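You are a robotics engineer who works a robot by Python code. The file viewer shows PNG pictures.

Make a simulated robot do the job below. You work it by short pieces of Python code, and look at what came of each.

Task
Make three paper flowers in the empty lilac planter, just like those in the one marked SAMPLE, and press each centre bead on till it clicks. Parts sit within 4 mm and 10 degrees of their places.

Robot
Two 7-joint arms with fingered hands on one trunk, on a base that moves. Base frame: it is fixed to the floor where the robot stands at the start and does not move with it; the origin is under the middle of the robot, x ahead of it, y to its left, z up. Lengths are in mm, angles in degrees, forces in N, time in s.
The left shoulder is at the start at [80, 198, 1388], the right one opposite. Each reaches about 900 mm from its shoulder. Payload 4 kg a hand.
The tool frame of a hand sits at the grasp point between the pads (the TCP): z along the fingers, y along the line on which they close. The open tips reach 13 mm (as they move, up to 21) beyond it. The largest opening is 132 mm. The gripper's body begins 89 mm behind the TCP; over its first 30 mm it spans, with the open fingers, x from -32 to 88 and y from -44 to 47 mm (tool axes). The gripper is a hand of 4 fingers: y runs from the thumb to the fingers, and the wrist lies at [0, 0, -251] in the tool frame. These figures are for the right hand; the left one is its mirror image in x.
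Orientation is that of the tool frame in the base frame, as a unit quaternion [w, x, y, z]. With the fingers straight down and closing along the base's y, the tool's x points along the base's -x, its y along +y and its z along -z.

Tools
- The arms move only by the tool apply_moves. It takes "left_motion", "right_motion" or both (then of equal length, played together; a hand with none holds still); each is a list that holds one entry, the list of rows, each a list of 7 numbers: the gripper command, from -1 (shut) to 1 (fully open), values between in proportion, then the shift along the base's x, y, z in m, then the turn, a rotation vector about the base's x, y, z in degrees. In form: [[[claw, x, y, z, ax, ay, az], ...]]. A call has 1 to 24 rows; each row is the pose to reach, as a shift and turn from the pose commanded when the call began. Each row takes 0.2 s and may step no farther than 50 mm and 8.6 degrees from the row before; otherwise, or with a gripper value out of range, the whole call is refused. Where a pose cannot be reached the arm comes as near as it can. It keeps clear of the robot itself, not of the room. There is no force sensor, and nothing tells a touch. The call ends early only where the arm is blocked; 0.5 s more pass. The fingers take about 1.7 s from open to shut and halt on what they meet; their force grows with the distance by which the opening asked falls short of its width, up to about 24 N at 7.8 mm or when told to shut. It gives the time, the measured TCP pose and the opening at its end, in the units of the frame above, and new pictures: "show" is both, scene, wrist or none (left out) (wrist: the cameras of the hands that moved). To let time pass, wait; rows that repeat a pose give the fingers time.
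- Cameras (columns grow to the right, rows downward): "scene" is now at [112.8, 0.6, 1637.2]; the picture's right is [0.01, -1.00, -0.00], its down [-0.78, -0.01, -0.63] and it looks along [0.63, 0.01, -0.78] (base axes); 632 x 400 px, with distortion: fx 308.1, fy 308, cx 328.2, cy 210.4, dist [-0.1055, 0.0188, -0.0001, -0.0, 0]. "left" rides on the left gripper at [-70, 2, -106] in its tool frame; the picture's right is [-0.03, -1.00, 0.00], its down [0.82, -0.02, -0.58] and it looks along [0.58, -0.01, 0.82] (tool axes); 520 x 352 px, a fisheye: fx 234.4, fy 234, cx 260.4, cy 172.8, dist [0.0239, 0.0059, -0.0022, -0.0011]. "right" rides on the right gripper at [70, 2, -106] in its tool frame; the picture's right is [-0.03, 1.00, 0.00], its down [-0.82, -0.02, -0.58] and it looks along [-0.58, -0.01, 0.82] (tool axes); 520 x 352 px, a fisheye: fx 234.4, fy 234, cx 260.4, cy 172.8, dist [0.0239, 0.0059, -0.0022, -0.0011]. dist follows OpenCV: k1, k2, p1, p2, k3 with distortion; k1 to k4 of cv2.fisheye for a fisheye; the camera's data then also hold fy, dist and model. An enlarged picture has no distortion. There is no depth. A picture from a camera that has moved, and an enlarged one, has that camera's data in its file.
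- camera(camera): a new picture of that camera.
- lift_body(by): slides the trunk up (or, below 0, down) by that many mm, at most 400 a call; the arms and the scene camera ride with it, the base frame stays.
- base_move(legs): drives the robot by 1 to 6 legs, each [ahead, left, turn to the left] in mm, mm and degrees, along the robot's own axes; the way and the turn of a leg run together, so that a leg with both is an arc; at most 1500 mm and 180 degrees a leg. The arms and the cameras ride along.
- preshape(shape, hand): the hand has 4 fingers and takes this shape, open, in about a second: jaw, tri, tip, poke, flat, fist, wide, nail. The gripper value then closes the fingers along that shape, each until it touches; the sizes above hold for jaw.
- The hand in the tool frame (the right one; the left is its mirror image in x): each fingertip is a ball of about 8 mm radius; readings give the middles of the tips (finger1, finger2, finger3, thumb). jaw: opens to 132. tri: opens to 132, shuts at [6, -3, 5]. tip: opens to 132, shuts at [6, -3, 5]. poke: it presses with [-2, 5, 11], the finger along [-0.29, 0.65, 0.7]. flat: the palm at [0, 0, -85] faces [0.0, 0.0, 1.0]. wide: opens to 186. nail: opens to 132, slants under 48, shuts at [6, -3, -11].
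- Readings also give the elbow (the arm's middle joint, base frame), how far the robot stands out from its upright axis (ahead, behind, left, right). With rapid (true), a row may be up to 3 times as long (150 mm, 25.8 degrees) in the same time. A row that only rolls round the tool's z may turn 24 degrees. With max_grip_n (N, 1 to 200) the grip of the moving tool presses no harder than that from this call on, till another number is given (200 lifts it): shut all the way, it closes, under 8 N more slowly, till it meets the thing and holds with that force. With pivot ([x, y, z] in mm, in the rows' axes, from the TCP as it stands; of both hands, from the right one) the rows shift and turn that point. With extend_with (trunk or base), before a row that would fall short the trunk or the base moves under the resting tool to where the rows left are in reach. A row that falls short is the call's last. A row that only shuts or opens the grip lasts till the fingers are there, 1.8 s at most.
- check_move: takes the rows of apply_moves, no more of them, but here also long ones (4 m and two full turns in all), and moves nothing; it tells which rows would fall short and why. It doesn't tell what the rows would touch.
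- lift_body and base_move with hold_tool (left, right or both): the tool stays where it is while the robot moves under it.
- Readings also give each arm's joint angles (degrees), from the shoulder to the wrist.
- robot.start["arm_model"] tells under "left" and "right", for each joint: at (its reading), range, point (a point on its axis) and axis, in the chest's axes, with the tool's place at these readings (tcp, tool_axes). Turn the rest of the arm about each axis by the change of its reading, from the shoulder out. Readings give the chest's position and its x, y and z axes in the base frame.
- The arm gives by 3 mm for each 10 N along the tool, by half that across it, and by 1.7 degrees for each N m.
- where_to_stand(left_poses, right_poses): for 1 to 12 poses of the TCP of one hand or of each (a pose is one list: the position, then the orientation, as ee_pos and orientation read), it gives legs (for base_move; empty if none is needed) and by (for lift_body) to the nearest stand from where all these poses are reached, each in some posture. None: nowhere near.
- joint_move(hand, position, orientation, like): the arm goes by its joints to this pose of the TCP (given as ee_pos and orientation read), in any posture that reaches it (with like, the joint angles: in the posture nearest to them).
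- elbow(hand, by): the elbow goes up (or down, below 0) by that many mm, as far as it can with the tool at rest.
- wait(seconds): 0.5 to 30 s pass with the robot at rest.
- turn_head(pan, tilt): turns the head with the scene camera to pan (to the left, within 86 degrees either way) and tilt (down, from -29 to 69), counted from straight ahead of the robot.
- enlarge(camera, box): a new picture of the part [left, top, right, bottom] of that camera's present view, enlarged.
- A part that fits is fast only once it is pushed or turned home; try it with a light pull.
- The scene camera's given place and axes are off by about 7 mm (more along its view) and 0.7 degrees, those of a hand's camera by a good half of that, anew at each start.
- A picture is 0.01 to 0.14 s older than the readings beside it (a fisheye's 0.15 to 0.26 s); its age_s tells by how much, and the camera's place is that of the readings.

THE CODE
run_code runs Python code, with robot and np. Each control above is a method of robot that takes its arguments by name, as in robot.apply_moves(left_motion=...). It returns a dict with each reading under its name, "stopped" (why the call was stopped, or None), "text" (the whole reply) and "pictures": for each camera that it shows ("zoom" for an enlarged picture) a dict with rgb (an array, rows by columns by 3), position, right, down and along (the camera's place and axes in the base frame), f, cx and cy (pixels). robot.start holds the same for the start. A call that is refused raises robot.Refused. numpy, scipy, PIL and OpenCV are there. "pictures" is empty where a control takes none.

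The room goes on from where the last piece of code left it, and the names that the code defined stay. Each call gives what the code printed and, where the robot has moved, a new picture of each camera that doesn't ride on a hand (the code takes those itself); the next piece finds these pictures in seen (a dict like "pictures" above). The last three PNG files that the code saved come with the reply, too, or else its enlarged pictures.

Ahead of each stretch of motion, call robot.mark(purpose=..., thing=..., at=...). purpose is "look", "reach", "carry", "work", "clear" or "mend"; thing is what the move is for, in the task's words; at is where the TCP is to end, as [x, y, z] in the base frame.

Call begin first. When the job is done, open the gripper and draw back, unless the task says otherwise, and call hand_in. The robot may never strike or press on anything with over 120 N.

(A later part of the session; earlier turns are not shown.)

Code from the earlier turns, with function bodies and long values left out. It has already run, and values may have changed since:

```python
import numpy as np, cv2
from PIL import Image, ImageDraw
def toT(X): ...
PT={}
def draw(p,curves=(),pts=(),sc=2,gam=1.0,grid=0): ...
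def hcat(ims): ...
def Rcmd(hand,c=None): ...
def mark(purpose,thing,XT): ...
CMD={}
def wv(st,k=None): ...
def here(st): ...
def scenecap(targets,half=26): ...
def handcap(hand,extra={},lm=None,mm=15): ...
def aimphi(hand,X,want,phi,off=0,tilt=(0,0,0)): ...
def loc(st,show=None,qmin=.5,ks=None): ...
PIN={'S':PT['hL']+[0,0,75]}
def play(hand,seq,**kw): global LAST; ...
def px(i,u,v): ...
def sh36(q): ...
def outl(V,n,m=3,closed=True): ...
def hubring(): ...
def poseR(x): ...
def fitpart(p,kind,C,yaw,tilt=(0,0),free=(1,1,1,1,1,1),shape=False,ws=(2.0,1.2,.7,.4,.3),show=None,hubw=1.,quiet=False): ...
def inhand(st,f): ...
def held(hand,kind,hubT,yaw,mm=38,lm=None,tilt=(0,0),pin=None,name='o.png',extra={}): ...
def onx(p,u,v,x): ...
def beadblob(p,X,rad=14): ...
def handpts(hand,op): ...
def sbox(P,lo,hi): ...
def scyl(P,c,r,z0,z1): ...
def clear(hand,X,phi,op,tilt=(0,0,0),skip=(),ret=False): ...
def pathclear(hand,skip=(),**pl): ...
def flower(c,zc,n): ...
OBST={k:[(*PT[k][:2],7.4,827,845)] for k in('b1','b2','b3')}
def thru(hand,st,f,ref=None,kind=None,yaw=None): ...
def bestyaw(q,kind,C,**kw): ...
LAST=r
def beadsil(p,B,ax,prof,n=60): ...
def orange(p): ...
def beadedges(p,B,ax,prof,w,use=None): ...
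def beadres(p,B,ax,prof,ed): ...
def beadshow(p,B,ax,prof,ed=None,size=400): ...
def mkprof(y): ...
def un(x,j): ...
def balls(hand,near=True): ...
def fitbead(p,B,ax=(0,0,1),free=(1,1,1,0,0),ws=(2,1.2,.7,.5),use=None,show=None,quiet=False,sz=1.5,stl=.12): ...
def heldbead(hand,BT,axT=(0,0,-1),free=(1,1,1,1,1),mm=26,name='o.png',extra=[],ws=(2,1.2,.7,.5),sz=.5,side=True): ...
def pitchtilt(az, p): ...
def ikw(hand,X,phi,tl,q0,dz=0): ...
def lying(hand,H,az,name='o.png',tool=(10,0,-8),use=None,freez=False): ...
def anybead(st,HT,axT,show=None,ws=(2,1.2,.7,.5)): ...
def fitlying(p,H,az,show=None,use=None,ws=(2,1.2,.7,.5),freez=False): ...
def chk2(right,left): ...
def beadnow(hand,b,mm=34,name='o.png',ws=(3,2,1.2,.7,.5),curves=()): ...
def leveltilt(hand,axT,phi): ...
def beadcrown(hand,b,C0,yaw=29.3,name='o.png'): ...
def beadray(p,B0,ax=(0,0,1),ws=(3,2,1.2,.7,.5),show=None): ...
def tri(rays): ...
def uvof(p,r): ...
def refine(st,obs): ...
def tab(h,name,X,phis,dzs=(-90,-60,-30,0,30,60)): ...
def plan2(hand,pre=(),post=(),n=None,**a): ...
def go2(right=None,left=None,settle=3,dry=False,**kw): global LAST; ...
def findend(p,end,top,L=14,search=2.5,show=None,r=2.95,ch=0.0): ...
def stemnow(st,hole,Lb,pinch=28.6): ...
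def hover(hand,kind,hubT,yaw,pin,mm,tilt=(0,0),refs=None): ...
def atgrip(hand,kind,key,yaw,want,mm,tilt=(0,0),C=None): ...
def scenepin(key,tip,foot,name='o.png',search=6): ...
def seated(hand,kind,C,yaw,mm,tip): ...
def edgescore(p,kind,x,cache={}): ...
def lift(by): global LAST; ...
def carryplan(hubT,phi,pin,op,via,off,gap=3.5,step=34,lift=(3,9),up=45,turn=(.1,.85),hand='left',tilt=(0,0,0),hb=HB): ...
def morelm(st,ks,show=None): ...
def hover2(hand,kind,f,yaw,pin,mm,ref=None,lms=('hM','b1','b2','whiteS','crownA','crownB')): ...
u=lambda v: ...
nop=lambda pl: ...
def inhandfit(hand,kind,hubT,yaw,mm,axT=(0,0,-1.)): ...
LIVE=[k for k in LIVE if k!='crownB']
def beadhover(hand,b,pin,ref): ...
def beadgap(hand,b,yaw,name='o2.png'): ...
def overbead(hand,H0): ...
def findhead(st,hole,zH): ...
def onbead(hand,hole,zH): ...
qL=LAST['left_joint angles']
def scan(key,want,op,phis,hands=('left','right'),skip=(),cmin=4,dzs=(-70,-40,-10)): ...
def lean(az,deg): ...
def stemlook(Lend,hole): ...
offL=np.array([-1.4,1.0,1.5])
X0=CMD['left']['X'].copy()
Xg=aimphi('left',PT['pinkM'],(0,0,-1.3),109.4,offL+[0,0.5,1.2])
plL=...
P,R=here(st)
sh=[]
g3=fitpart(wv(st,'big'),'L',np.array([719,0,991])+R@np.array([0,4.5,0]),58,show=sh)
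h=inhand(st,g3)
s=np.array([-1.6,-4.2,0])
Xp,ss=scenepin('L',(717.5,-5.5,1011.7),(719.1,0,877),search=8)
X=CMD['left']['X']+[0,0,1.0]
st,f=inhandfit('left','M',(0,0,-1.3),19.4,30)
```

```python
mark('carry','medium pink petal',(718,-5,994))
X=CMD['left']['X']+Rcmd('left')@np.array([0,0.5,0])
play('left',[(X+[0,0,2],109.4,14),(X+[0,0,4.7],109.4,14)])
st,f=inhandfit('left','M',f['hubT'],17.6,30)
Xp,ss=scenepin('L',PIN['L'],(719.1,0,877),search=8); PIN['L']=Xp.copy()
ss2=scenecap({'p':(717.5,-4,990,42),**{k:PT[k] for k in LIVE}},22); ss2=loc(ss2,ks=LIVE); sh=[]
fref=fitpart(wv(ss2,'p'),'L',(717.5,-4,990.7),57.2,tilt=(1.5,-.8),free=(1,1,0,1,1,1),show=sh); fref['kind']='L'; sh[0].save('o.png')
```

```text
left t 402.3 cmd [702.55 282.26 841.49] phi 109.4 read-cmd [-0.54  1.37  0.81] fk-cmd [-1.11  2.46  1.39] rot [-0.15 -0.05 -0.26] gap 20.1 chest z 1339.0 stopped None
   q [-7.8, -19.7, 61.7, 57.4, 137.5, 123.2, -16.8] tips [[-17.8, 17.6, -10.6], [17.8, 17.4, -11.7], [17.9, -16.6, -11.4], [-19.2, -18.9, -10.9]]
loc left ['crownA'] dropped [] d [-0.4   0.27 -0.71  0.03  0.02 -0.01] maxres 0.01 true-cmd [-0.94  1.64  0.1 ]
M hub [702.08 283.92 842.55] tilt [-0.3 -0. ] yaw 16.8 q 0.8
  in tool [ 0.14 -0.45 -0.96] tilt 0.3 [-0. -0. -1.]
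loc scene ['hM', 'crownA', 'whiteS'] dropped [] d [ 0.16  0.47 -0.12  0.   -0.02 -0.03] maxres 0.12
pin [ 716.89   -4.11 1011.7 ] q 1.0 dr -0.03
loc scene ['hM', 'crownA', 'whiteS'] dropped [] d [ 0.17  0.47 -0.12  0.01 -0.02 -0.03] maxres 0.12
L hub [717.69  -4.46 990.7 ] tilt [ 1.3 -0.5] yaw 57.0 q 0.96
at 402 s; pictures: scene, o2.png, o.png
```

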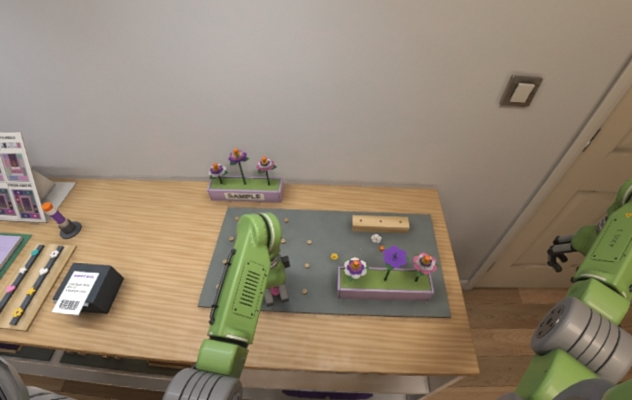

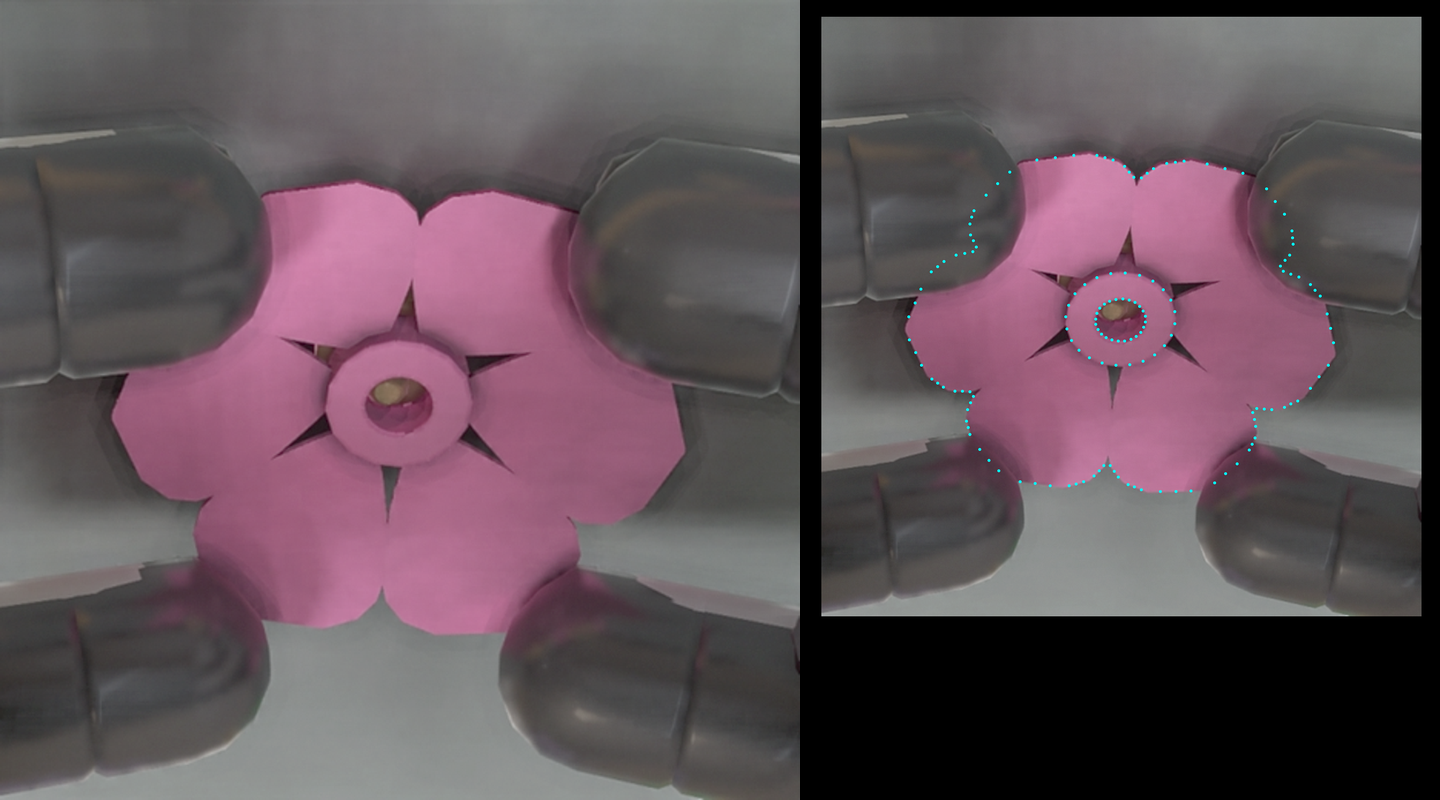

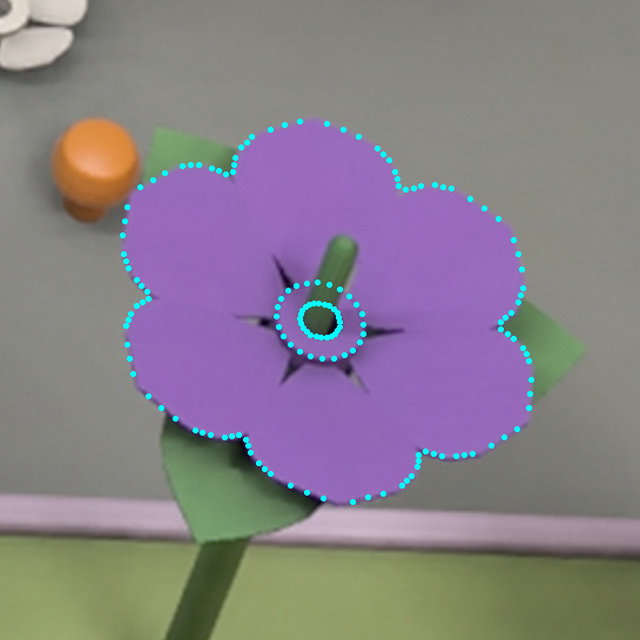

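```python
OBST.pop('pinkM'); OBST['peg13']=[(701.6,283.9)+tuple(c[2:]) for c in OBST['peg11']]
OBST['flT']=flower((717.5,-4),982,2)
pl,Xv=carryplan(f['hubT'],121.6,PIN['L'],14,[(705,235,985),(713,85,1045)],offL+[0,0,-0.3],step=34)
go2(left=pl,settle=4,max_grip_n=3)
st,g=hover2('left','M',f,29,PIN['L'],38,ref=fref,lms=('hM','b2','whiteS','crownA'))
```

```text
14 rows; [(18.7, 'peg13', 'finger', [703.0, 282.0, 846.0]), (22.7, 'flT', 'finger', [718.0, -5.0, 1022.0]), (37.0, 'peg9', 'finger', [703.0, 282.0, 846.0]), (45.7, 'peg0', 'finger', [703.0, 282.0, 846.0])]
18 rows every row is in reach
left 
left t 406.8 cmd [ 717.83   -5.23 1017.34] phi 121.6 read-cmd [-0.61  1.69 -0.24] fk-cmd [-0.97  3.13  1.08] rot [-0.17  0.19 -0.09] gap 20.1 chest z 1341.6 stopped None
   q [-40.6, 19.9, 56.2, 38.1, 117.2, 151.3, 8.1] tips [[-17.8, 17.6, -10.6], [17.8, 17.4, -11.7], [17.9, -16.6, -11.4], [-19.2, -18.9, -10.9]]
loc left ['hM', 'crownA'] dropped [] d [-0.34 -0.21  0.32  0.02 -0.04 -0.11] maxres 0.02 true-cmd [-0.95  1.47  0.08]
['crownA']
d [ 0.2  -0.2   0.03 -0.01 -0.01 -0.01] res [0.]
true-cmd [-0.42  1.49 -0.21]
M hub [ 718.03   -3.54 1018.02] tilt [-0.8  0.5] yaw 29.0 q 0.72
  in tool [ 0.15 -0.63 -0.89] tilt 0.8 [-0.01 -0.01 -1.  ]
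  pin - hub bottom (landmarks) [-1.1  -0.51 -2.02]
L hub [717.95  -4.49 990.7 ] tilt [ 1.3 -0.5] yaw 57.0 q 0.81
  pin - hub bottom (part below) [-0.85 -0.54 -2.02]
at 407 s; pictures: scene, o2.png
```

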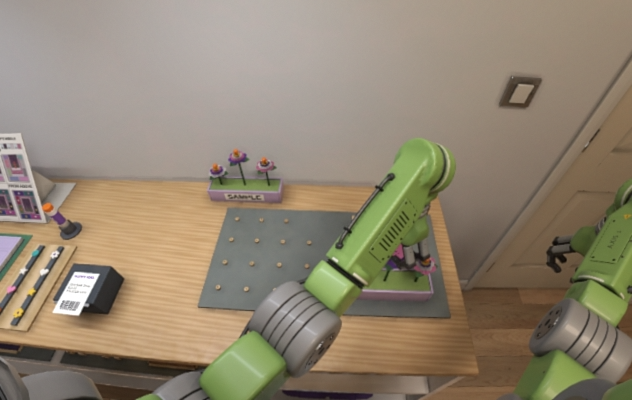

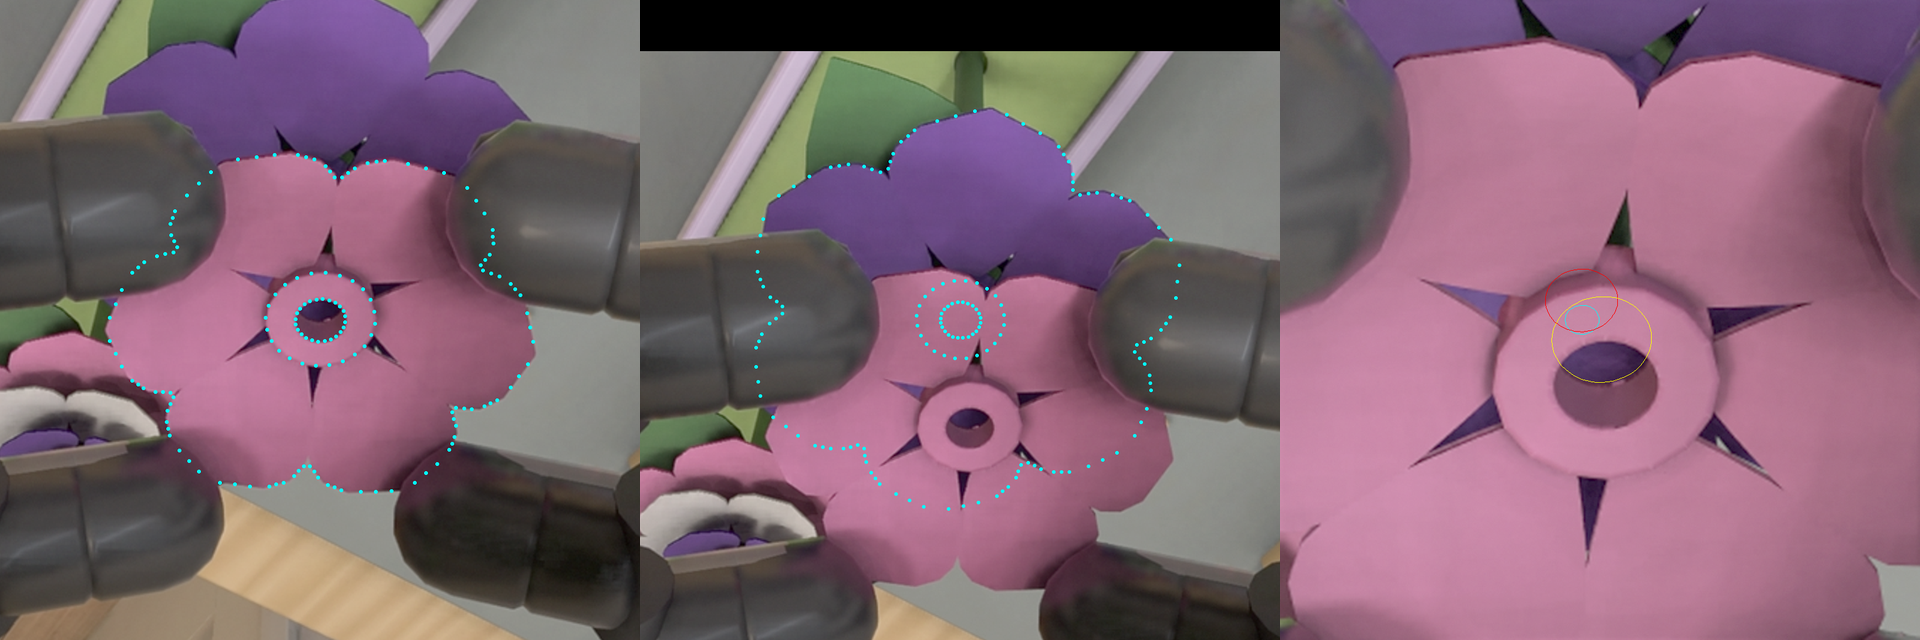

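```python
X=CMD['left']['X']+[-0.5,-0.4,-1.0]
play('left',[(X,121.6,14)]*3)
st,g=hover2('left','M',g,29,PIN['L'],38,ref=fref,lms=('hM','b2','whiteS','crownA'))
```

```text
left t 407.5 cmd [ 717.33   -5.63 1016.34] phi 121.6 read-cmd [-2.7   2.37  0.96] fk-cmd [-1.94  2.98  0.46] rot [-0.17  0.19 -0.19] gap 20.1 chest z 1341.6 stopped None
   q [-40.7, 19.7, 56.1, 38.3, 117.3, 151.3, 8.2] tips [[-17.8, 17.6, -10.6], [17.8, 17.4, -11.7], [17.9, -16.6, -11.4], [-19.2, -18.9, -10.9]]
loc left ['hM', 'crownA'] dropped [] d [ 1.41 -0.49 -0.64 -0.05 -0.02 -0.04] maxres 0.02 true-cmd [-1.29  1.88  0.33]
['hM', 'crownA']
d [ 1.39 -0.5  -0.71 -0.04 -0.03 -0.04] res [0.1 0. ]
true-cmd [-1.31  1.87  0.25]
M hub [ 716.62   -3.52 1017.56] tilt [-0.8  0.6] yaw 28.9 q 0.76
  in tool [ 0.1  -0.62 -0.98] tilt 0.8 [-0.01 -0.01 -1.  ]
  pin - hub bottom (landmarks) [ 0.32 -0.54 -1.56]
L hub [717.35  -4.32 990.7 ] tilt [ 1.3 -0.5] yaw 57.0 q 0.81
  pin - hub bottom (part below) [-0.02 -0.4  -1.56]
at 408 s; pictures: scene, o2.png
```

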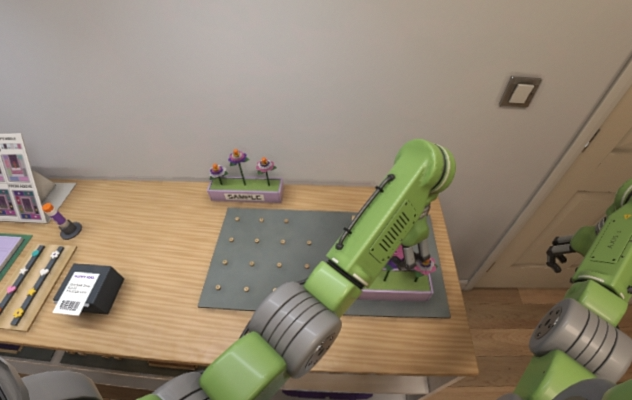

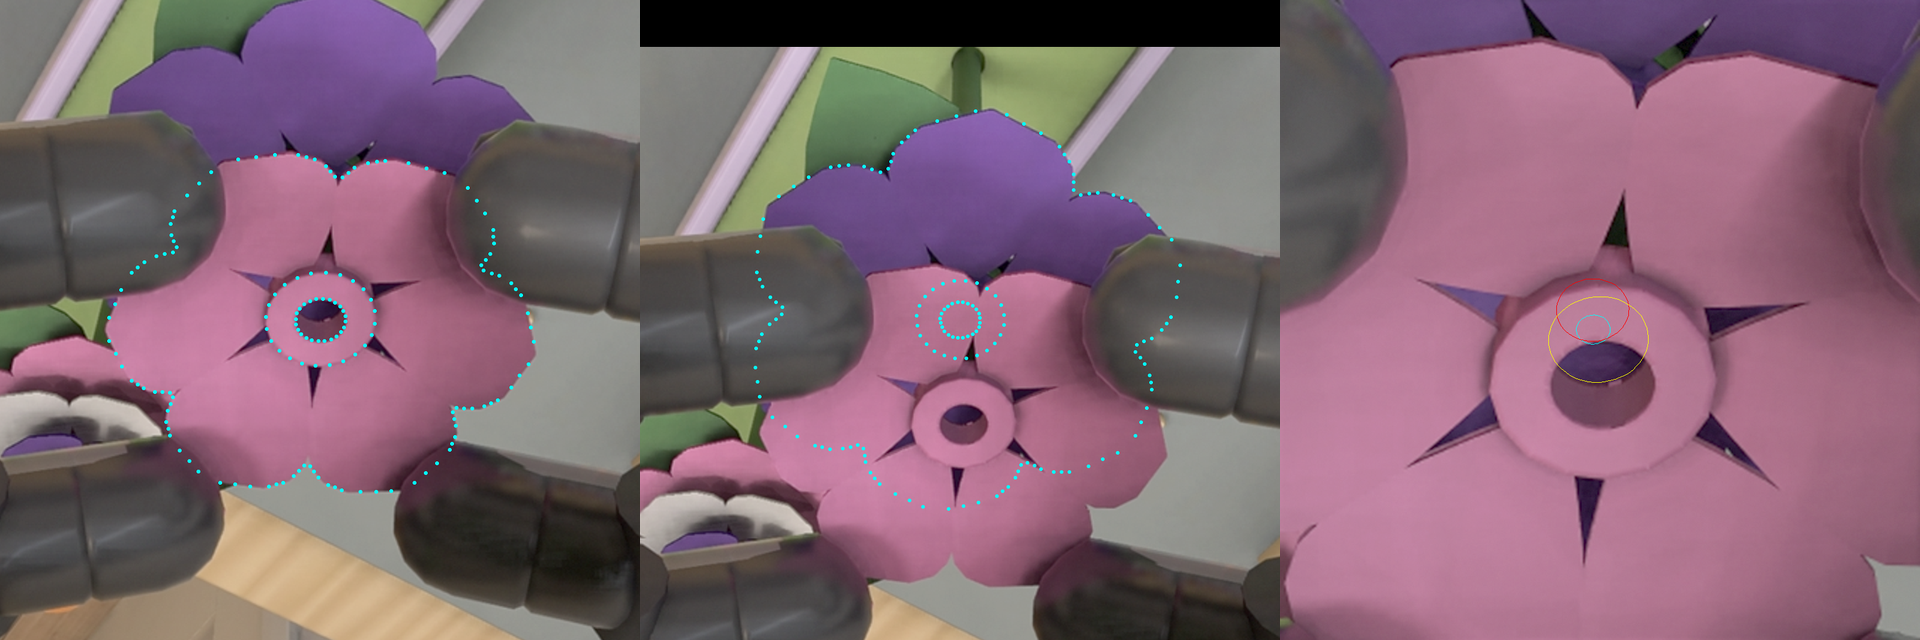

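```python
X=CMD['left']['X']+[0.0,-0.2,0]
play('left',[(X+[0,0,d],121.6,14) for d in(-1,-2.5,-4.2,-6.0)])
st,g2=hover2('left','M',g,29,PIN['L'],38,ref=fref,lms=('hM','b2','whiteS','crownA'))
```

```text
left t 408.8 cmd [ 717.33   -5.83 1010.34] phi 121.6 read-cmd [0.46 2.45 0.96] fk-cmd [-1.34  2.47  0.96] rot [-0.17  0.19 -0.03] gap 20.1 chest z 1341.6 stopped None
   q [-40.7, 19.9, 54.7, 39.1, 118.1, 150.4, 9.1] tips [[-17.8, 17.6, -10.6], [17.8, 17.4, -11.7], [17.9, -16.6, -11.4], [-19.2, -18.9, -10.9]]
loc left ['hM', 'crownA'] dropped [] d [-2.04 -1.47 -0.05 -0.02 -0.01 -0.15] maxres 0.03 true-cmd [-1.57  0.98  0.92]
['hM', 'crownA']
d [-2.05 -1.46 -0.02 -0.02 -0.01 -0.16] res [0.2 0.1]
true-cmd [-1.59  0.99  0.94]
M hub [ 716.34   -4.57 1012.27] tilt [-0.7  0.6] yaw 28.9 q 0.76
  in tool [ 0.08 -0.65 -0.99] tilt 0.8 [-0.   -0.01 -1.  ]
  pin - hub bottom (landmarks) [0.59 0.51 3.73]
L hub [716.42  -4.36 990.7 ] tilt [ 1.3 -0.5] yaw 57.0 q 0.81
  pin - hub bottom (part below) [-0.68  0.61  3.73]
at 409 s; pictures: scene, o2.png
```

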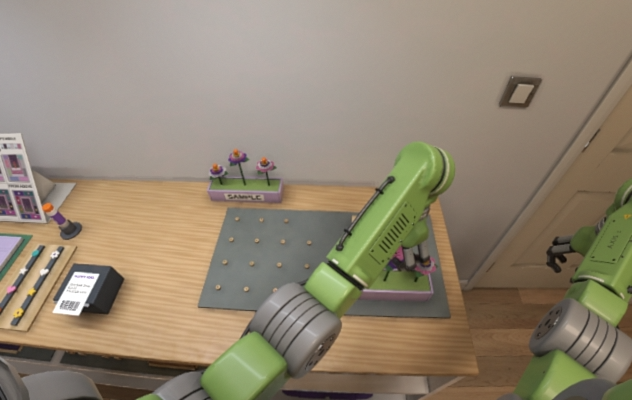

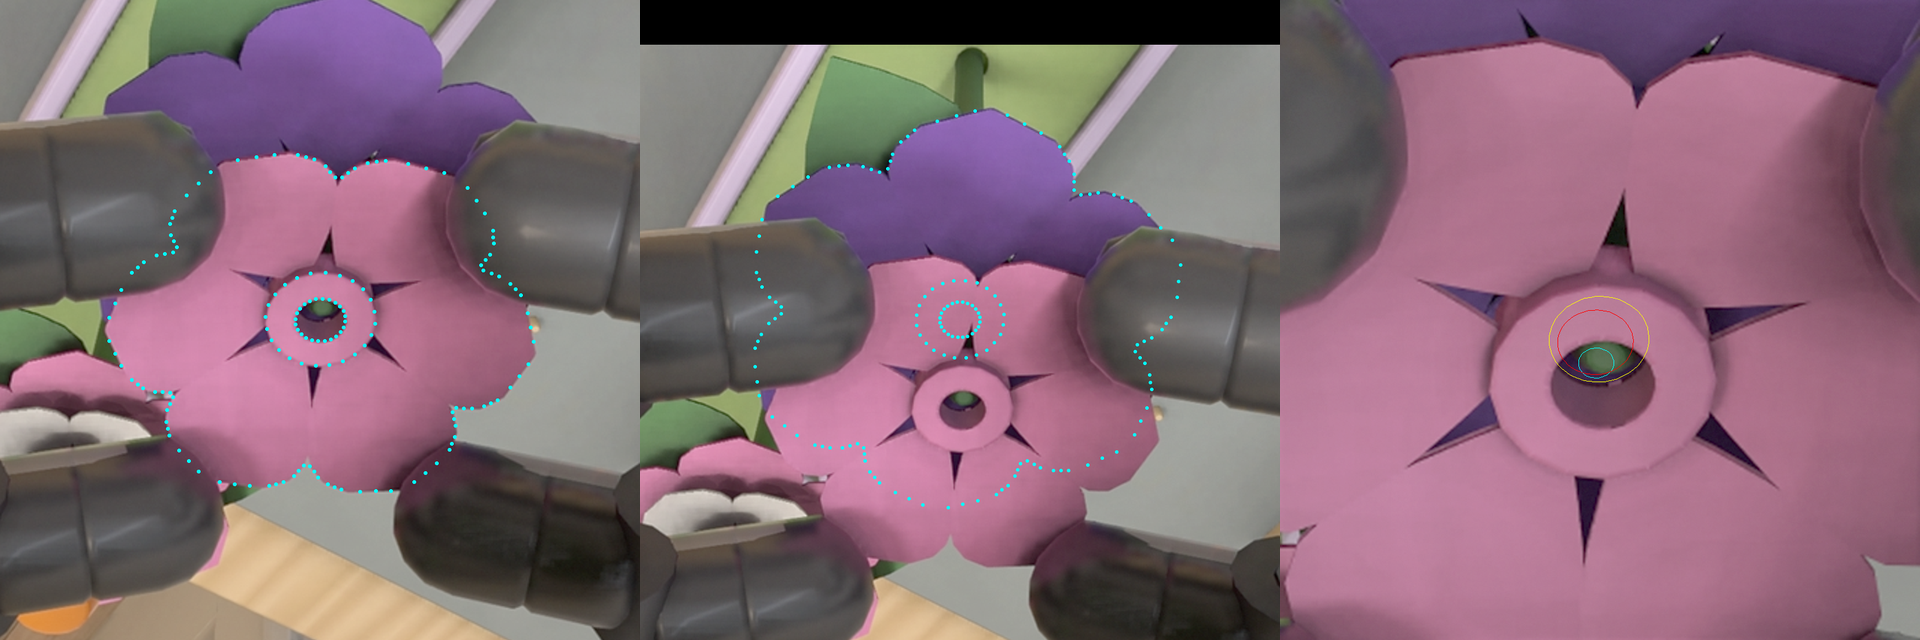

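```python
X0=CMD['left']['X'].copy(); Xe=X0+[0.7,0.8,-16.0]
play('left',[(X0+(Xe-X0)*t,121.8,14) for t in(.15,.42,.72,.92,1,1)])
st,g3=seated('left','M',(717.2,-3.7,996.3),29,38,PIN['L'])
```

```text
left t 410.1 cmd [718.03  -5.03 994.34] phi 121.8 read-cmd [-1.6   1.67  0.86] fk-cmd [-1.95  3.19  1.13] rot [-0.07  0.15 -0.39] gap 19.7 chest z 1341.6 stopped None
   q [-40.6, 19.3, 51.9, 41.5, 120.1, 147.9, 11.0] tips [[-17.8, 17.6, -10.6], [17.6, 17.2, -11.6], [17.9, -16.6, -11.4], [-19.2, -18.9, -10.9]]
loc left ['hM', 'crownA'] dropped [] d [ 0.31 -0.47  0.57  0.02 -0.05 -0.09] maxres 0.02 true-cmd [-1.28  1.2   1.43]
M hub [717.21  -3.6  996.64] tilt [-0.1 -0.6] yaw 29.0 q 0.69
  in tool [ 0.05 -0.5  -0.87] tilt 0.6 [-0.01  0.01 -1.  ]
at 410 s; pictures: scene, o2.png
```

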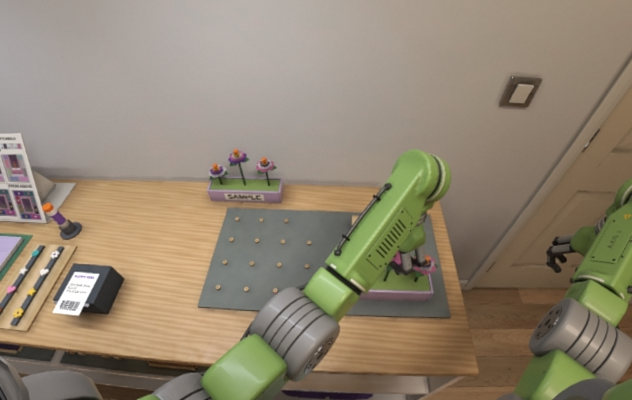

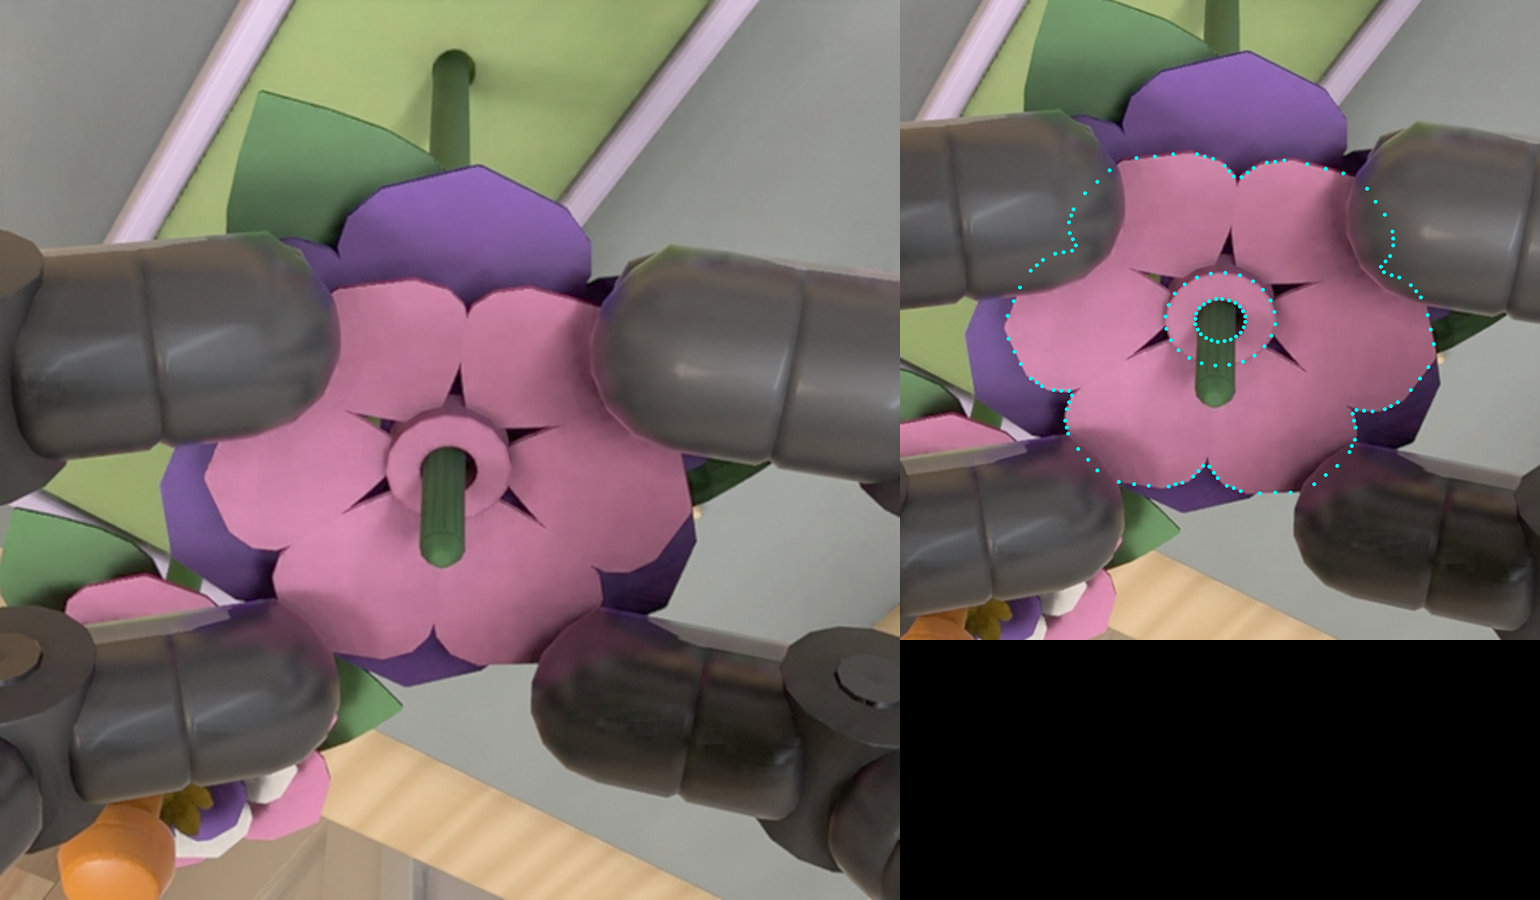

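```python
X=CMD['left']['X'].copy()
mark('clear','medium pink petal',X+[0,0,50])
play('left',[(X,121.8,14),(X,121.8,26),(X,121.8,35)],max_grip_n=4)
st,g3=seated('left','M',(717.2,-3.7,995.3),29,38,PIN['L'])
OBST['flT']=flower((717.5,-4),982,3)
print(OBST['b2'],OBST['whiteS'],OBST['crownA'])
scan('b2',1,22,np.arange(-60,300,10),dzs=(-90,-60,-40,-18))
```

```text
left t 411.8 cmd [718.03  -5.03 994.34] phi 121.8 read-cmd [-1.57  1.58  1.16] fk-cmd [-1.96  3.22  1.13] rot [-0.21  0.08 -0.39] gap 33.2 chest z 1341.6 stopped None
   q [-40.6, 19.3, 51.9, 41.5, 120.1, 147.9, 10.9] tips [[-18.3, 25.1, -10.8], [17.9, 24.8, -11.3], [17.8, -25.4, -10.6], [-18.0, -24.9, -10.6]]
loc left ['hM', 'crownA'] dropped [] d [ 0.01  0.31 -0.56 -0.01 -0.01 -0.08] maxres 0.02 true-cmd [-1.56  1.89  0.6 ]
M hub [717.16  -3.52 995.27] tilt [ 1.5 -1. ] yaw 33.5 q 0.94
  in tool [ 0.68 -0.39 -0.33] tilt 2.0 [ 0.02  0.03 -1.  ]
[(np.float64(838.0), np.float64(-6.0), 7.4, 827, 845)] [(np.float64(875.0444143399479), np.float64(7.00914093077463), 15.6, 827, 835.2)] [(np.float64(809.2640593120814), np.float64(130.36796507116605), 11.2, 827, 835.2)]
b2 left near
     (np.int64(0), 4.8, 'flT', [0, 0, 5, 12])
     (np.int64(30), 5.3, 'flT', [0, 5, 10, 17])
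     (np.int64(40), 8.8, 'flT', [0, 7, 13, 19])
     (np.int64(50), 10.3, 'whiteS', [2, 9, 15, 22])
     (np.int64(60), 7.0, 'whiteS', [4, 12, 17, 24])
b2 left far
     (np.int64(240), 6.7, 'flM', [4, 12, 17, 24])
b2 right near
     (np.int64(60), 7.0, 'whiteS', [0, 0, 0, 9])
b2 right far
     (np.int64(240), 6.7, 'flM', [0, 0, 0, 0])
at 412 s; pictures: scene, o2.png
```

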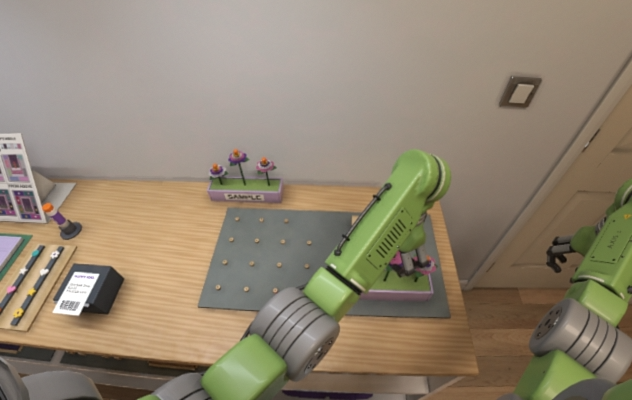

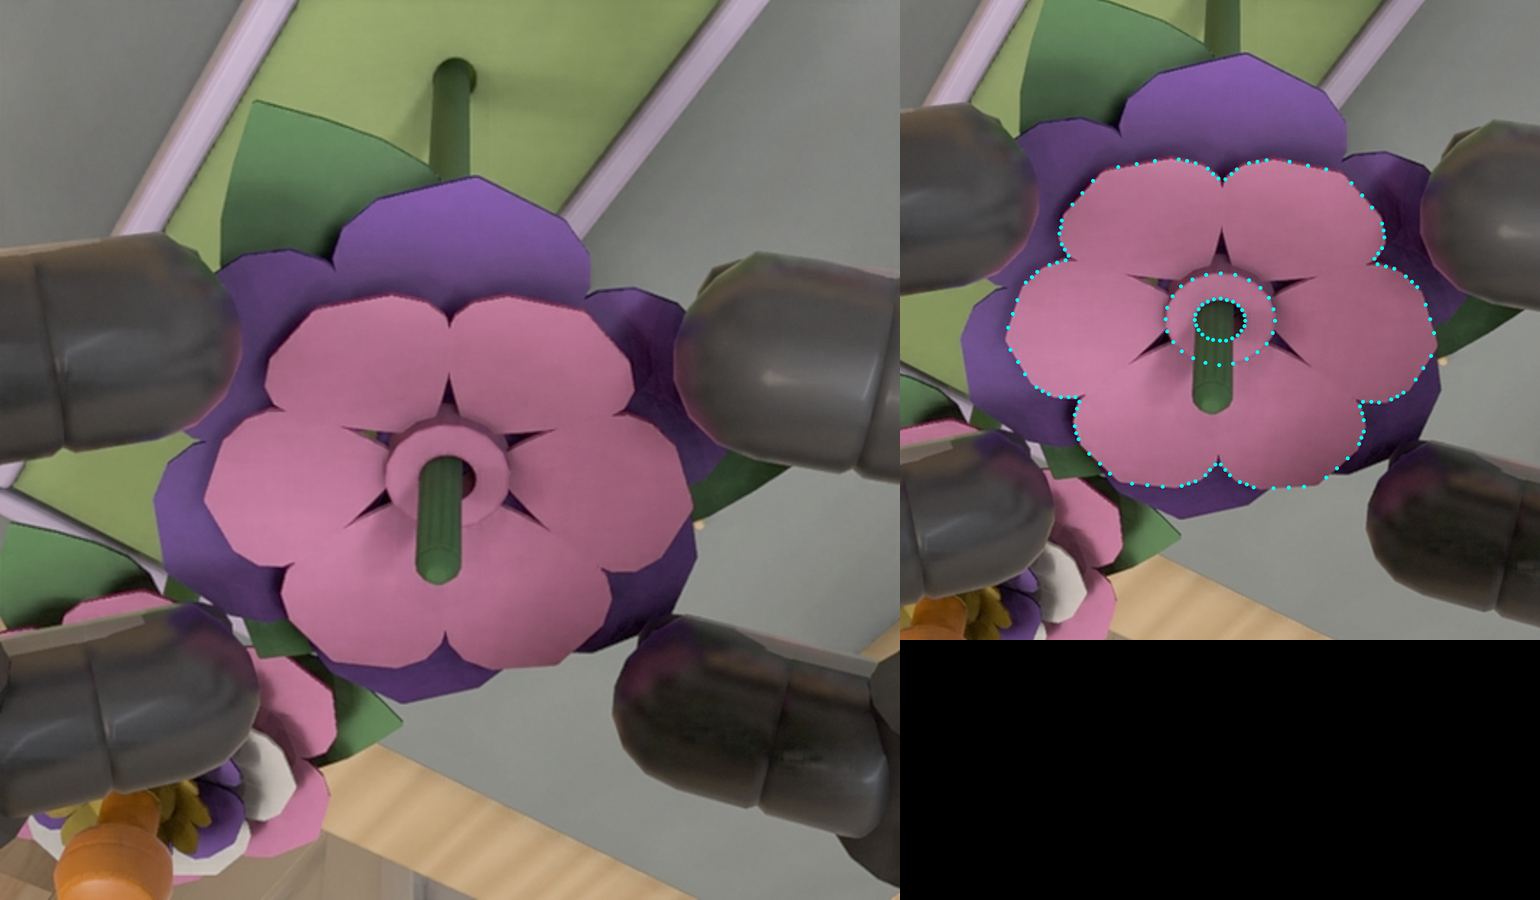

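```python
for ph in (38,42,45,48,52):
    X=aimphi('left',PT['b2'],(-18,0,1),ph); print(ph,X.round(1),clear('left',X,ph,22,skip=['b2'],ret=True)[:3],[ (1360+d,)+(lambda r:(r[0][3],r[1]))(ikw('left',X,ph,(0,0,0),qL,d)) for d in(-120,-110,-100,-90,-80)])
print()
Xw=aimphi('right',PT['whiteS'],(-18,0,-1.5),173.9); print(Xw,clear('right',Xw,173.9,35,skip=['b2','whiteS'],ret=True)[:3])
tab('right','whiteS pick',Xw,[173.9],dzs=(-100,-70,-50,-35,-20,0))
Xc=aimphi('right',PT['crownA'],(18,0,-2),172); print(Xc,clear('right',Xc,172,28,skip=['b2','whiteS','crownA'],ret=True)[:3])
tab('right','crown pick',Xc,[172],dzs=(-100,-70,-50,-35,-20,0))
for x in(-18,18):
    for ph in (107.4,137.5,143.4,173.5,179.4,215.4):
        tab('right',f'place x={x}',aimphi('right',(717,-4,1035),(x,0,-2),ph),[ph],dzs=(-70,-50,-35,-20,0))
print(robot.start['arm_model']['right']['range'])
```

```text
38 [824.  -17.2 828.3] [(8.5, 'flT', 'body'), (13.7, 'planter', 'finger'), (14.2, 'whiteS', 'finger')] [(1240, 20, 0.0), (1250, 20, 0.0), (1260, 19, 0.0), (1270, 19, 0.0), (1280, 19, 1.5)]
42 [824.8 -18.2 828.3] [(9.3, 'flT', 'body'), (12.4, 'planter', 'finger'), (12.9, 'whiteS', 'finger')] [(1240, 20, 0.0), (1250, 20, 0.0), (1260, 19, 0.0), (1270, 19, 0.0), (1280, 19, 2.4)]
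45 [825.5 -18.9 828.3] [(10.5, 'flT', 'body'), (11.6, 'planter', 'finger'), (11.9, 'whiteS', 'finger')] [(1240, 20, 0.0), (1250, 20, 0.0), (1260, 19, 0.0), (1270, 19, 0.7), (1280, 19, 3.1)]
48 [826.2 -19.5 828.3] [(11.0, 'planter', 'finger'), (11.0, 'whiteS', 'finger'), (12.1, 'flT', 'body')] [(1240, 20, 0.0), (1250, 20, 0.0), (1260, 19, 0.0), (1270, 19, 1.4), (1280, 19, 3.8)]
52 [827.1 -20.3 828.3] [(9.7, 'whiteS', 'finger'), (10.5, 'planter', 'finger'), (15.0, 'flT', 'body')] [(1240, 20, 0.0), (1250, 19, 0.0), (1260, 19, 0.1), (1270, 19, 2.3), (1280, 19, 4.7)]

[857.15   8.92 830.34] [(13.5, 'flT', 'body'), (13.6, 'rack', 'finger'), (31.2, 'flS', 'body')]
right whiteS pick 173.9 [(1260, 34, 123, 0.0), (1290, 33, 117, 0.0), (1310, 32, 113, 0.0), (1325, 31, 109, 0.0), (1340, 30, 106, 0.0), (1360, 29, 101, 0.0)]
[827.09 127.86 829.83] [(9.0, 'flS', 'body'), (26.0, 'peg2', 'finger'), (35.8, 'planter', 'body')]
right crown pick 172 [(1260, 36, 124, 0.0), (1290, 34, 117, 0.0), (1310, 33, 113, 0.0), (1325, 32, 110, 0.0), (1340, 31, 106, 0.0), (1360, 29, 102, 0.0)]
right place x=-18 107.4 [(1290, 44, 162, 42.4), (1310, 45, 162, 28.2), (1325, 45, 162, 17.4), (1340, 45, 162, 6.5), (1360, 49, 162, 0.0)]
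right place x=-18 137.5 [(1290, 49, 162, 46.8), (1310, 49, 162, 32.4), (1325, 49, 162, 21.5), (1340, 49, 162, 10.5), (1360, 50, 162, 0.0)]
right place x=-18 143.4 [(1290, 50, 162, 47.4), (1310, 50, 162, 33.1), (1325, 49, 162, 22.1), (1340, 49, 162, 11.1), (1360, 50, 162, 0.0)]
right place x=-18 173.5 [(1290, 52, 162, 49.6), (1310, 52, 162, 35.2), (1325, 51, 162, 24.2), (1340, 51, 162, 13.2), (1360, 50, 161, 0.0)]
right place x=-18 179.4 [(1290, 53, 162, 49.8), (1310, 52, 162, 35.4), (1325, 52, 162, 24.4), (1340, 51, 162, 13.3), (1360, 50, 161, 0.0)]
right place x=-18 215.4 [(1290, 52, 162, 49.1), (1310, 51, 162, 34.7), (1325, 51, 162, 23.7), (1340, 50, 162, 12.6), (1360, 50, 160, 0.0)]
right place x=18 107.4 [(1290, 42, 162, 39.4), (1310, 43, 162, 25.4), (1325, 43, 162, 14.7), (1340, 44, 162, 3.9), (1360, 48, 162, 0.0)]
right place x=18 137.5 [(1290, 38, 162, 34.4), (1310, 39, 162, 20.7), (1325, 40, 162, 10.2), (1340, 41, 162, 0.0), (1360, 47, 162, 0.0)]
right place x=18 143.4 [(1290, 37, 162, 33.5), (1310, 39, 162, 19.9), (1325, 40, 162, 9.4), (1340, 41, 162, 0.0), (1360, 47, 162, 0.0)]
right place x=18 173.5 [(1290, 35, 162, 30.6), (1310, 37, 162, 17.1), (1325, 38, 162, 6.7), (1340, 38, 159, 0.0), (1360, 42, 155, 0.0)]
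right place x=18 179.4 [(1290, 35, 162, 30.3), (1310, 37, 162, 16.9), (1325, 38, 162, 6.5), (1340, 38, 159, 0.0), (1360, 41, 154, 0.0)]
right place x=18 215.4 [(1290, 35, 162, 31.4), (1310, 38, 162, 17.9), (1325, 39, 162, 7.5), (1340, 39, 160, 0.0), (1360, 38, 151, 0.0)]
[[-107.0, 107.0], [-66.0, 124.0], [-26.0, 95.0], [2.0, 147.0], [-164.0, 164.0], [-164.0, 164.0], [-172.0, 172.0]]
at 412 s; pictures: none, as the robot has not moved
```

```python
X0=CMD['left']['X'].copy(); phB=47
XgB=aimphi('left',PT['b2'],(-18,0,1),phB,offL); print(XgB)
plL=dict(pre=[(X0+[0,0,7],35),(X0+[0,0,21],35)],wps=[X0+[0,0,46],(790,-14,1045),XgB*[1,1,0]+[4,0,1015]],phi=phB,op=22,step=36,rad=30,turn=(.15,1),opspan=(.3,.9))
c_save=dict(CMD['left']); CMD['left']=dict(CMD['left'],X=X0+[0,0,21]); pathclear('left',**nop(plL))
CMD['left']=dict(c_save,X=plL['wps'][-1],phi=phB,op=22); pathclear('left',skip=['b2'],wps=[plL['wps'][-1]-[0,0,85],XgB+[2,0,45],XgB+[0,0,18],XgB],step=15)
CMD['left']=c_save
go2(left=plL,dry=True)
```

```text
[827.34 -20.32 826.8 ]
11 rows; [(22.9, 'flT', 'finger', [718.0, -5.0, 1017.0]), (47.7, 'flM', 'finger', [718.0, -5.0, 1017.0]), (75.4, 'flS', 'finger', [718.0, -5.0, 1017.0]), (138.5, 'planter', 'finger', [718.0, -5.0, 1017.0])]
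15 rows; [(11.3, 'planter', 'finger', [827.0, -20.0, 832.0]), (11.6, 'whiteS', 'finger', [827.0, -20.0, 827.0]), (11.8, 'flT', 'body', [827.0, -20.0, 836.0]), (20.1, 'rack', 'finger', [827.0, -20.0, 827.0])]
13 rows every row is in reach
left 
at 412 s; pictures: scene
```

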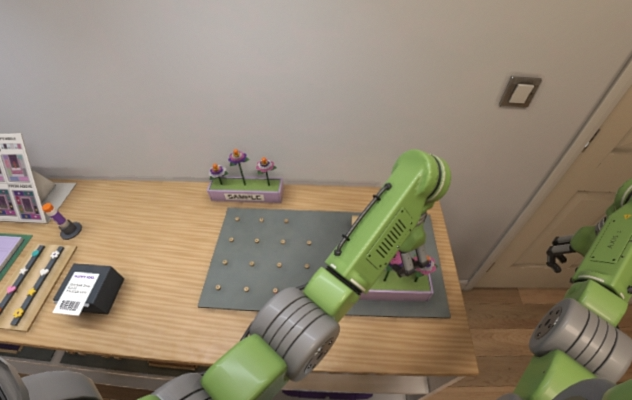

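```python
mark('reach','centre bead',XgB)
go2(left=plL,settle=0)
print('elbow',toT(LAST['left_elbow']) if 'left_elbow' in LAST else [k for k in LAST if 'elb' in k])
lift(-84)
E=toT(LAST['left_elbow']); print('elbow',E,'right elbow',toT(LAST['right_elbow']))
W=XgB+[0,0,251]; E2=E-[0,0,90]
for nm,T in(('tall',(717,-4,1012)),('short',(720,80,962))):
    d=E2-W; t=np.clip((np.array(T)-W)@d/(d@d),0,1); print(nm,np.linalg.norm(W+t*d-T))
```

```text
left t 414.9 cmd [ 831.34  -20.32 1015.  ] phi 47 read-cmd [0.15 1.22 0.4 ] fk-cmd [-1.35  0.88  1.97] rot [ 0.17  0.38 -0.43] gap 21.3 chest z 1339.9 stopped None
   q [-35.1, 59.4, 23.1, 14.5, 139.2, 119.9, -50.2] tips [[-18.4, 18.4, -9.9], [18.5, 19.2, -11.3], [18.4, -18.2, -11.0], [-19.0, -18.6, -10.7]]
elbow [ 575.96  155.3  1269.4 ]
chest moved [  0.3   0.  -80.1]
right tool moved [ -1.8  -0.8 -84.2]
right t 416.5 cmd [ 690. -410.  901.] phi 135 read-cmd [-1.24 -3.2   0.7 ] fk-cmd [-0.91 -3.21  0.1 ] rot [-0.33  0.09 -0.14] gap 22.3 chest z 1259.8 stopped None
   q [44.4, 10.6, 68.0, 28.9, 128.2, 136.8, 40.1] tips [[17.1, 20.2, -10.8], [-17.7, 20.6, -10.6], [-18.1, -19.6, -11.6], [18.8, -20.5, -11.5]]
left tool moved [ -0.7   1.7 -82.7]
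left t 416.5 cmd [831.34 -20.32 931.  ] phi 47 read-cmd [-0.55  2.9   1.7 ] fk-cmd [-1.65  1.71  0.15] rot [ 0.13  0.22 -0.32] gap 21.7 chest z 1259.8 stopped None
   q [-35.1, 58.6, 21.4, 17.7, 138.5, 121.0, -50.7] tips [[-17.7, 18.4, -11.2], [18.5, 19.2, -11.3], [18.4, -18.2, -11.0], [-19.0, -18.6, -10.7]]
elbow [ 575.67  158.44 1179.1 ] right elbow [ 468.53 -204.52 1095.9 ]
tall 85.87453323800226
short 122.63038984740459
at 416 s; pictures: scene
```

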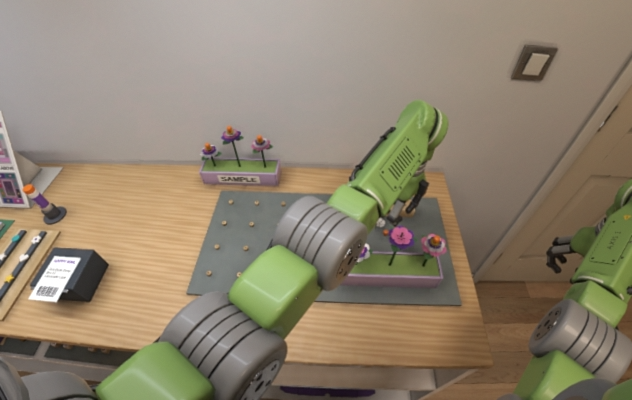

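```python
pl=dict(wps=[XgB+[2,0,55],XgB+[0,0,20]],step=22,rad=20)
go2(left=pl,dry=True)
go2(left=pl,settle=3)
print('elbow',toT(LAST['left_elbow']))
Rl=Rcmd('left'); bT=Rl.T@(PT['b2']-(CMD['left']['X']+offL)); 
b=dict(B=bT,ax=np.array([0,0,-1.]),H=bT+[0,0,-12])
st=handcap('left',{'big':(*bT,40),'bead':(*(b['H']+[0,0,2]),16)},lm=LIVE); sh=[]
r=beadray(wv(st,'bead'),PT['b2'],show=sh); o,d,n=r; Hb=o+d*(839.3-o[2])/d[2]; P,R=here(st); print('head',Hb.round(2),n,'foot in tool',(R.T@(Hb-[0,0,12]-P)).round(2))
hcat([draw(wv(st,'big'),sc=2,gam=.7).resize((800,800),Image.LANCZOS)]+sh).save('o2.png')
```

```text
6 rows every row is in reach
left 
left t 418.7 cmd [827.34 -20.32 846.8 ] phi 47 read-cmd [0.4 1.9 0. ] fk-cmd [-0.86  1.27 -0.1 ] rot [ 0.23  0.28 -0.32] gap 21.7 chest z 1259.8 stopped None
   q [-35.3, 61.4, 6.0, 20.2, 146.3, 106.2, -42.7] tips [[-17.7, 18.4, -11.2], [18.5, 19.2, -11.3], [18.4, -18.2, -11.0], [-19.0, -18.6, -10.7]]
elbow [ 571.66  157.89 1146.1 ]
loc left ['whiteS'] dropped [] d [ 0.11 -0.19  0.03 -0.   -0.   -0.  ] maxres 0.0 true-cmd [0.52 1.71 0.03]
head [838.15  -6.16 839.3 ] 44 foot in tool [-16.14   0.94  19.53]
at 419 s; pictures: scene, o2.png
```

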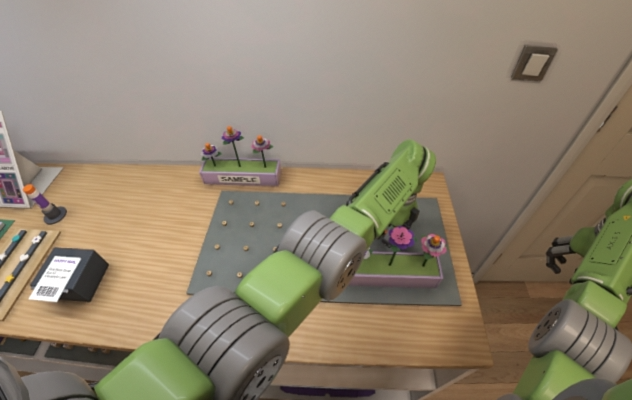

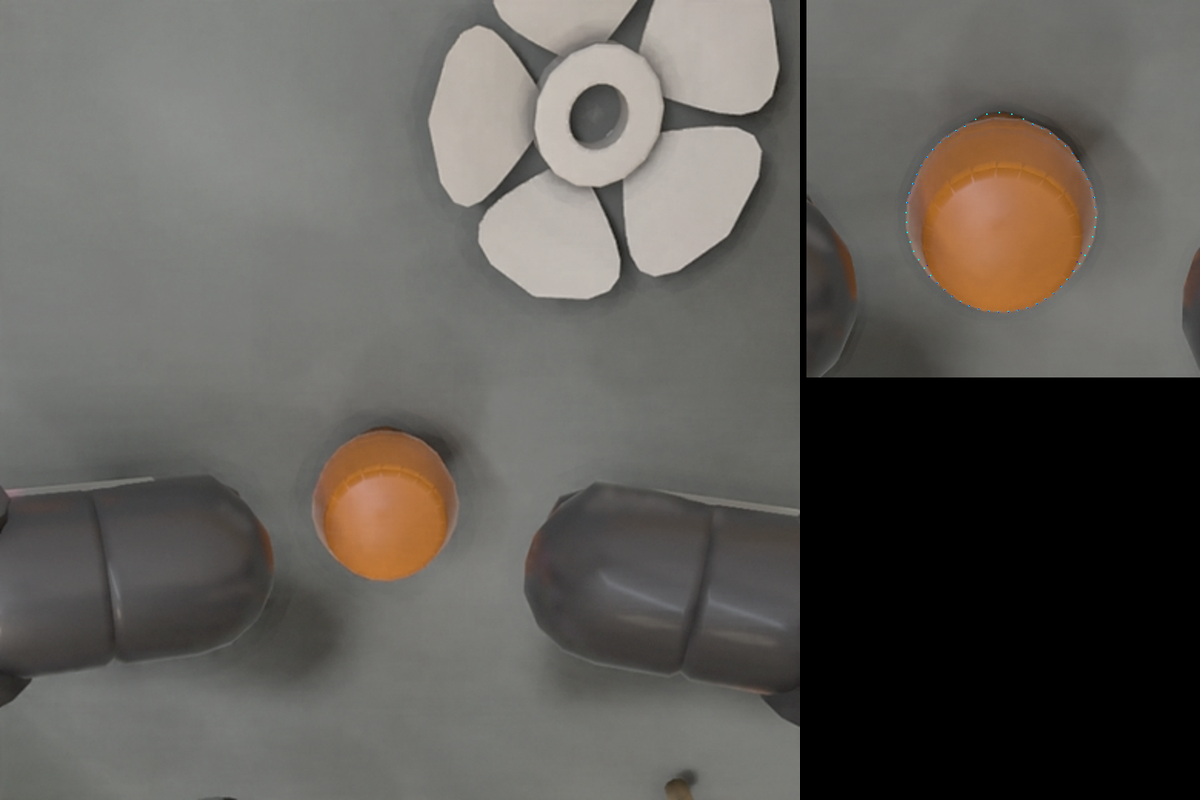

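```python
X0=CMD['left']['X'].copy(); dl=Rcmd('left')@np.array([1.86,0.94,0])*0.7; Xe=X0+dl+[0,0,-18.3]
play('left',[(X0+dl*.7+[0,0,-3],phB,22),(X0+dl+[0,0,-9],phB,22),(X0+dl+[0,0,-15],phB,22),(Xe,phB,22),(Xe,phB,22),(Xe,phB,22)])
b=dict(B=np.array([-18,0,1.]),ax=np.array([0,0,-1.]),H=np.array([-18,0,-11.]))
st=handcap('left',{'big':(*b['B'],40),'bead':(*(b['H']+[0,0,2]),16)},lm=LIVE); sh=[]
P,R=here(st); fw=fitpart(wv(st,'big'),'S',PT['whiteS'],65.9,free=(1,1,1,0,0,1),show=sh)
r=beadray(wv(st,'bead'),PT['b2'],show=sh); o,d,n=r; Hb=o+d*(839.3-o[2])/d[2]; print('head',Hb.round(2),n,'foot in tool',(R.T@(Hb-[0,0,12]-P)).round(2))
b=anybead(st,R.T@(Hb-P),b['ax'],sh)
hcat([draw(wv(st,'big'),sc=2,gam=.7).resize((700,700),Image.LANCZOS)]+[i.resize((400,400)) for i in sh]).save('o2.png')
```

```text
left t 420.1 cmd [825.97 -20.83 828.5 ] phi 47 read-cmd [0.54 1.63 1.2 ] fk-cmd [-1.    1.14  0.47] rot [ 0.07  0.32 -0.32] gap 21.7 chest z 1259.8 stopped None
   q [-35.4, 64.7, 0.0, 19.4, 148.6, 101.4, -40.4] tips [[-17.7, 18.4, -11.2], [18.5, 19.2, -11.3], [18.4, -18.2, -11.0], [-19.0, -18.6, -10.7]]
loc left ['whiteS'] dropped [] d [-1.16  0.14 -0.07 -0.    0.    0.01] maxres 0.01 true-cmd [-0.61  1.77  1.13]
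S hub [875.03   7.1  832.19] tilt [0. 0.] yaw 65.9 q 0.79
head [838.    -6.23 839.3 ] 48 foot in tool [-18.01  -0.44   2.29]
  tool: head [-18.1   -0.37  -9.92] bottom [-18.11  -0.41   2.08] axis [ 0.  0. -1.] n 37 rms 0.03
at 420 s; pictures: scene, o2.png
```

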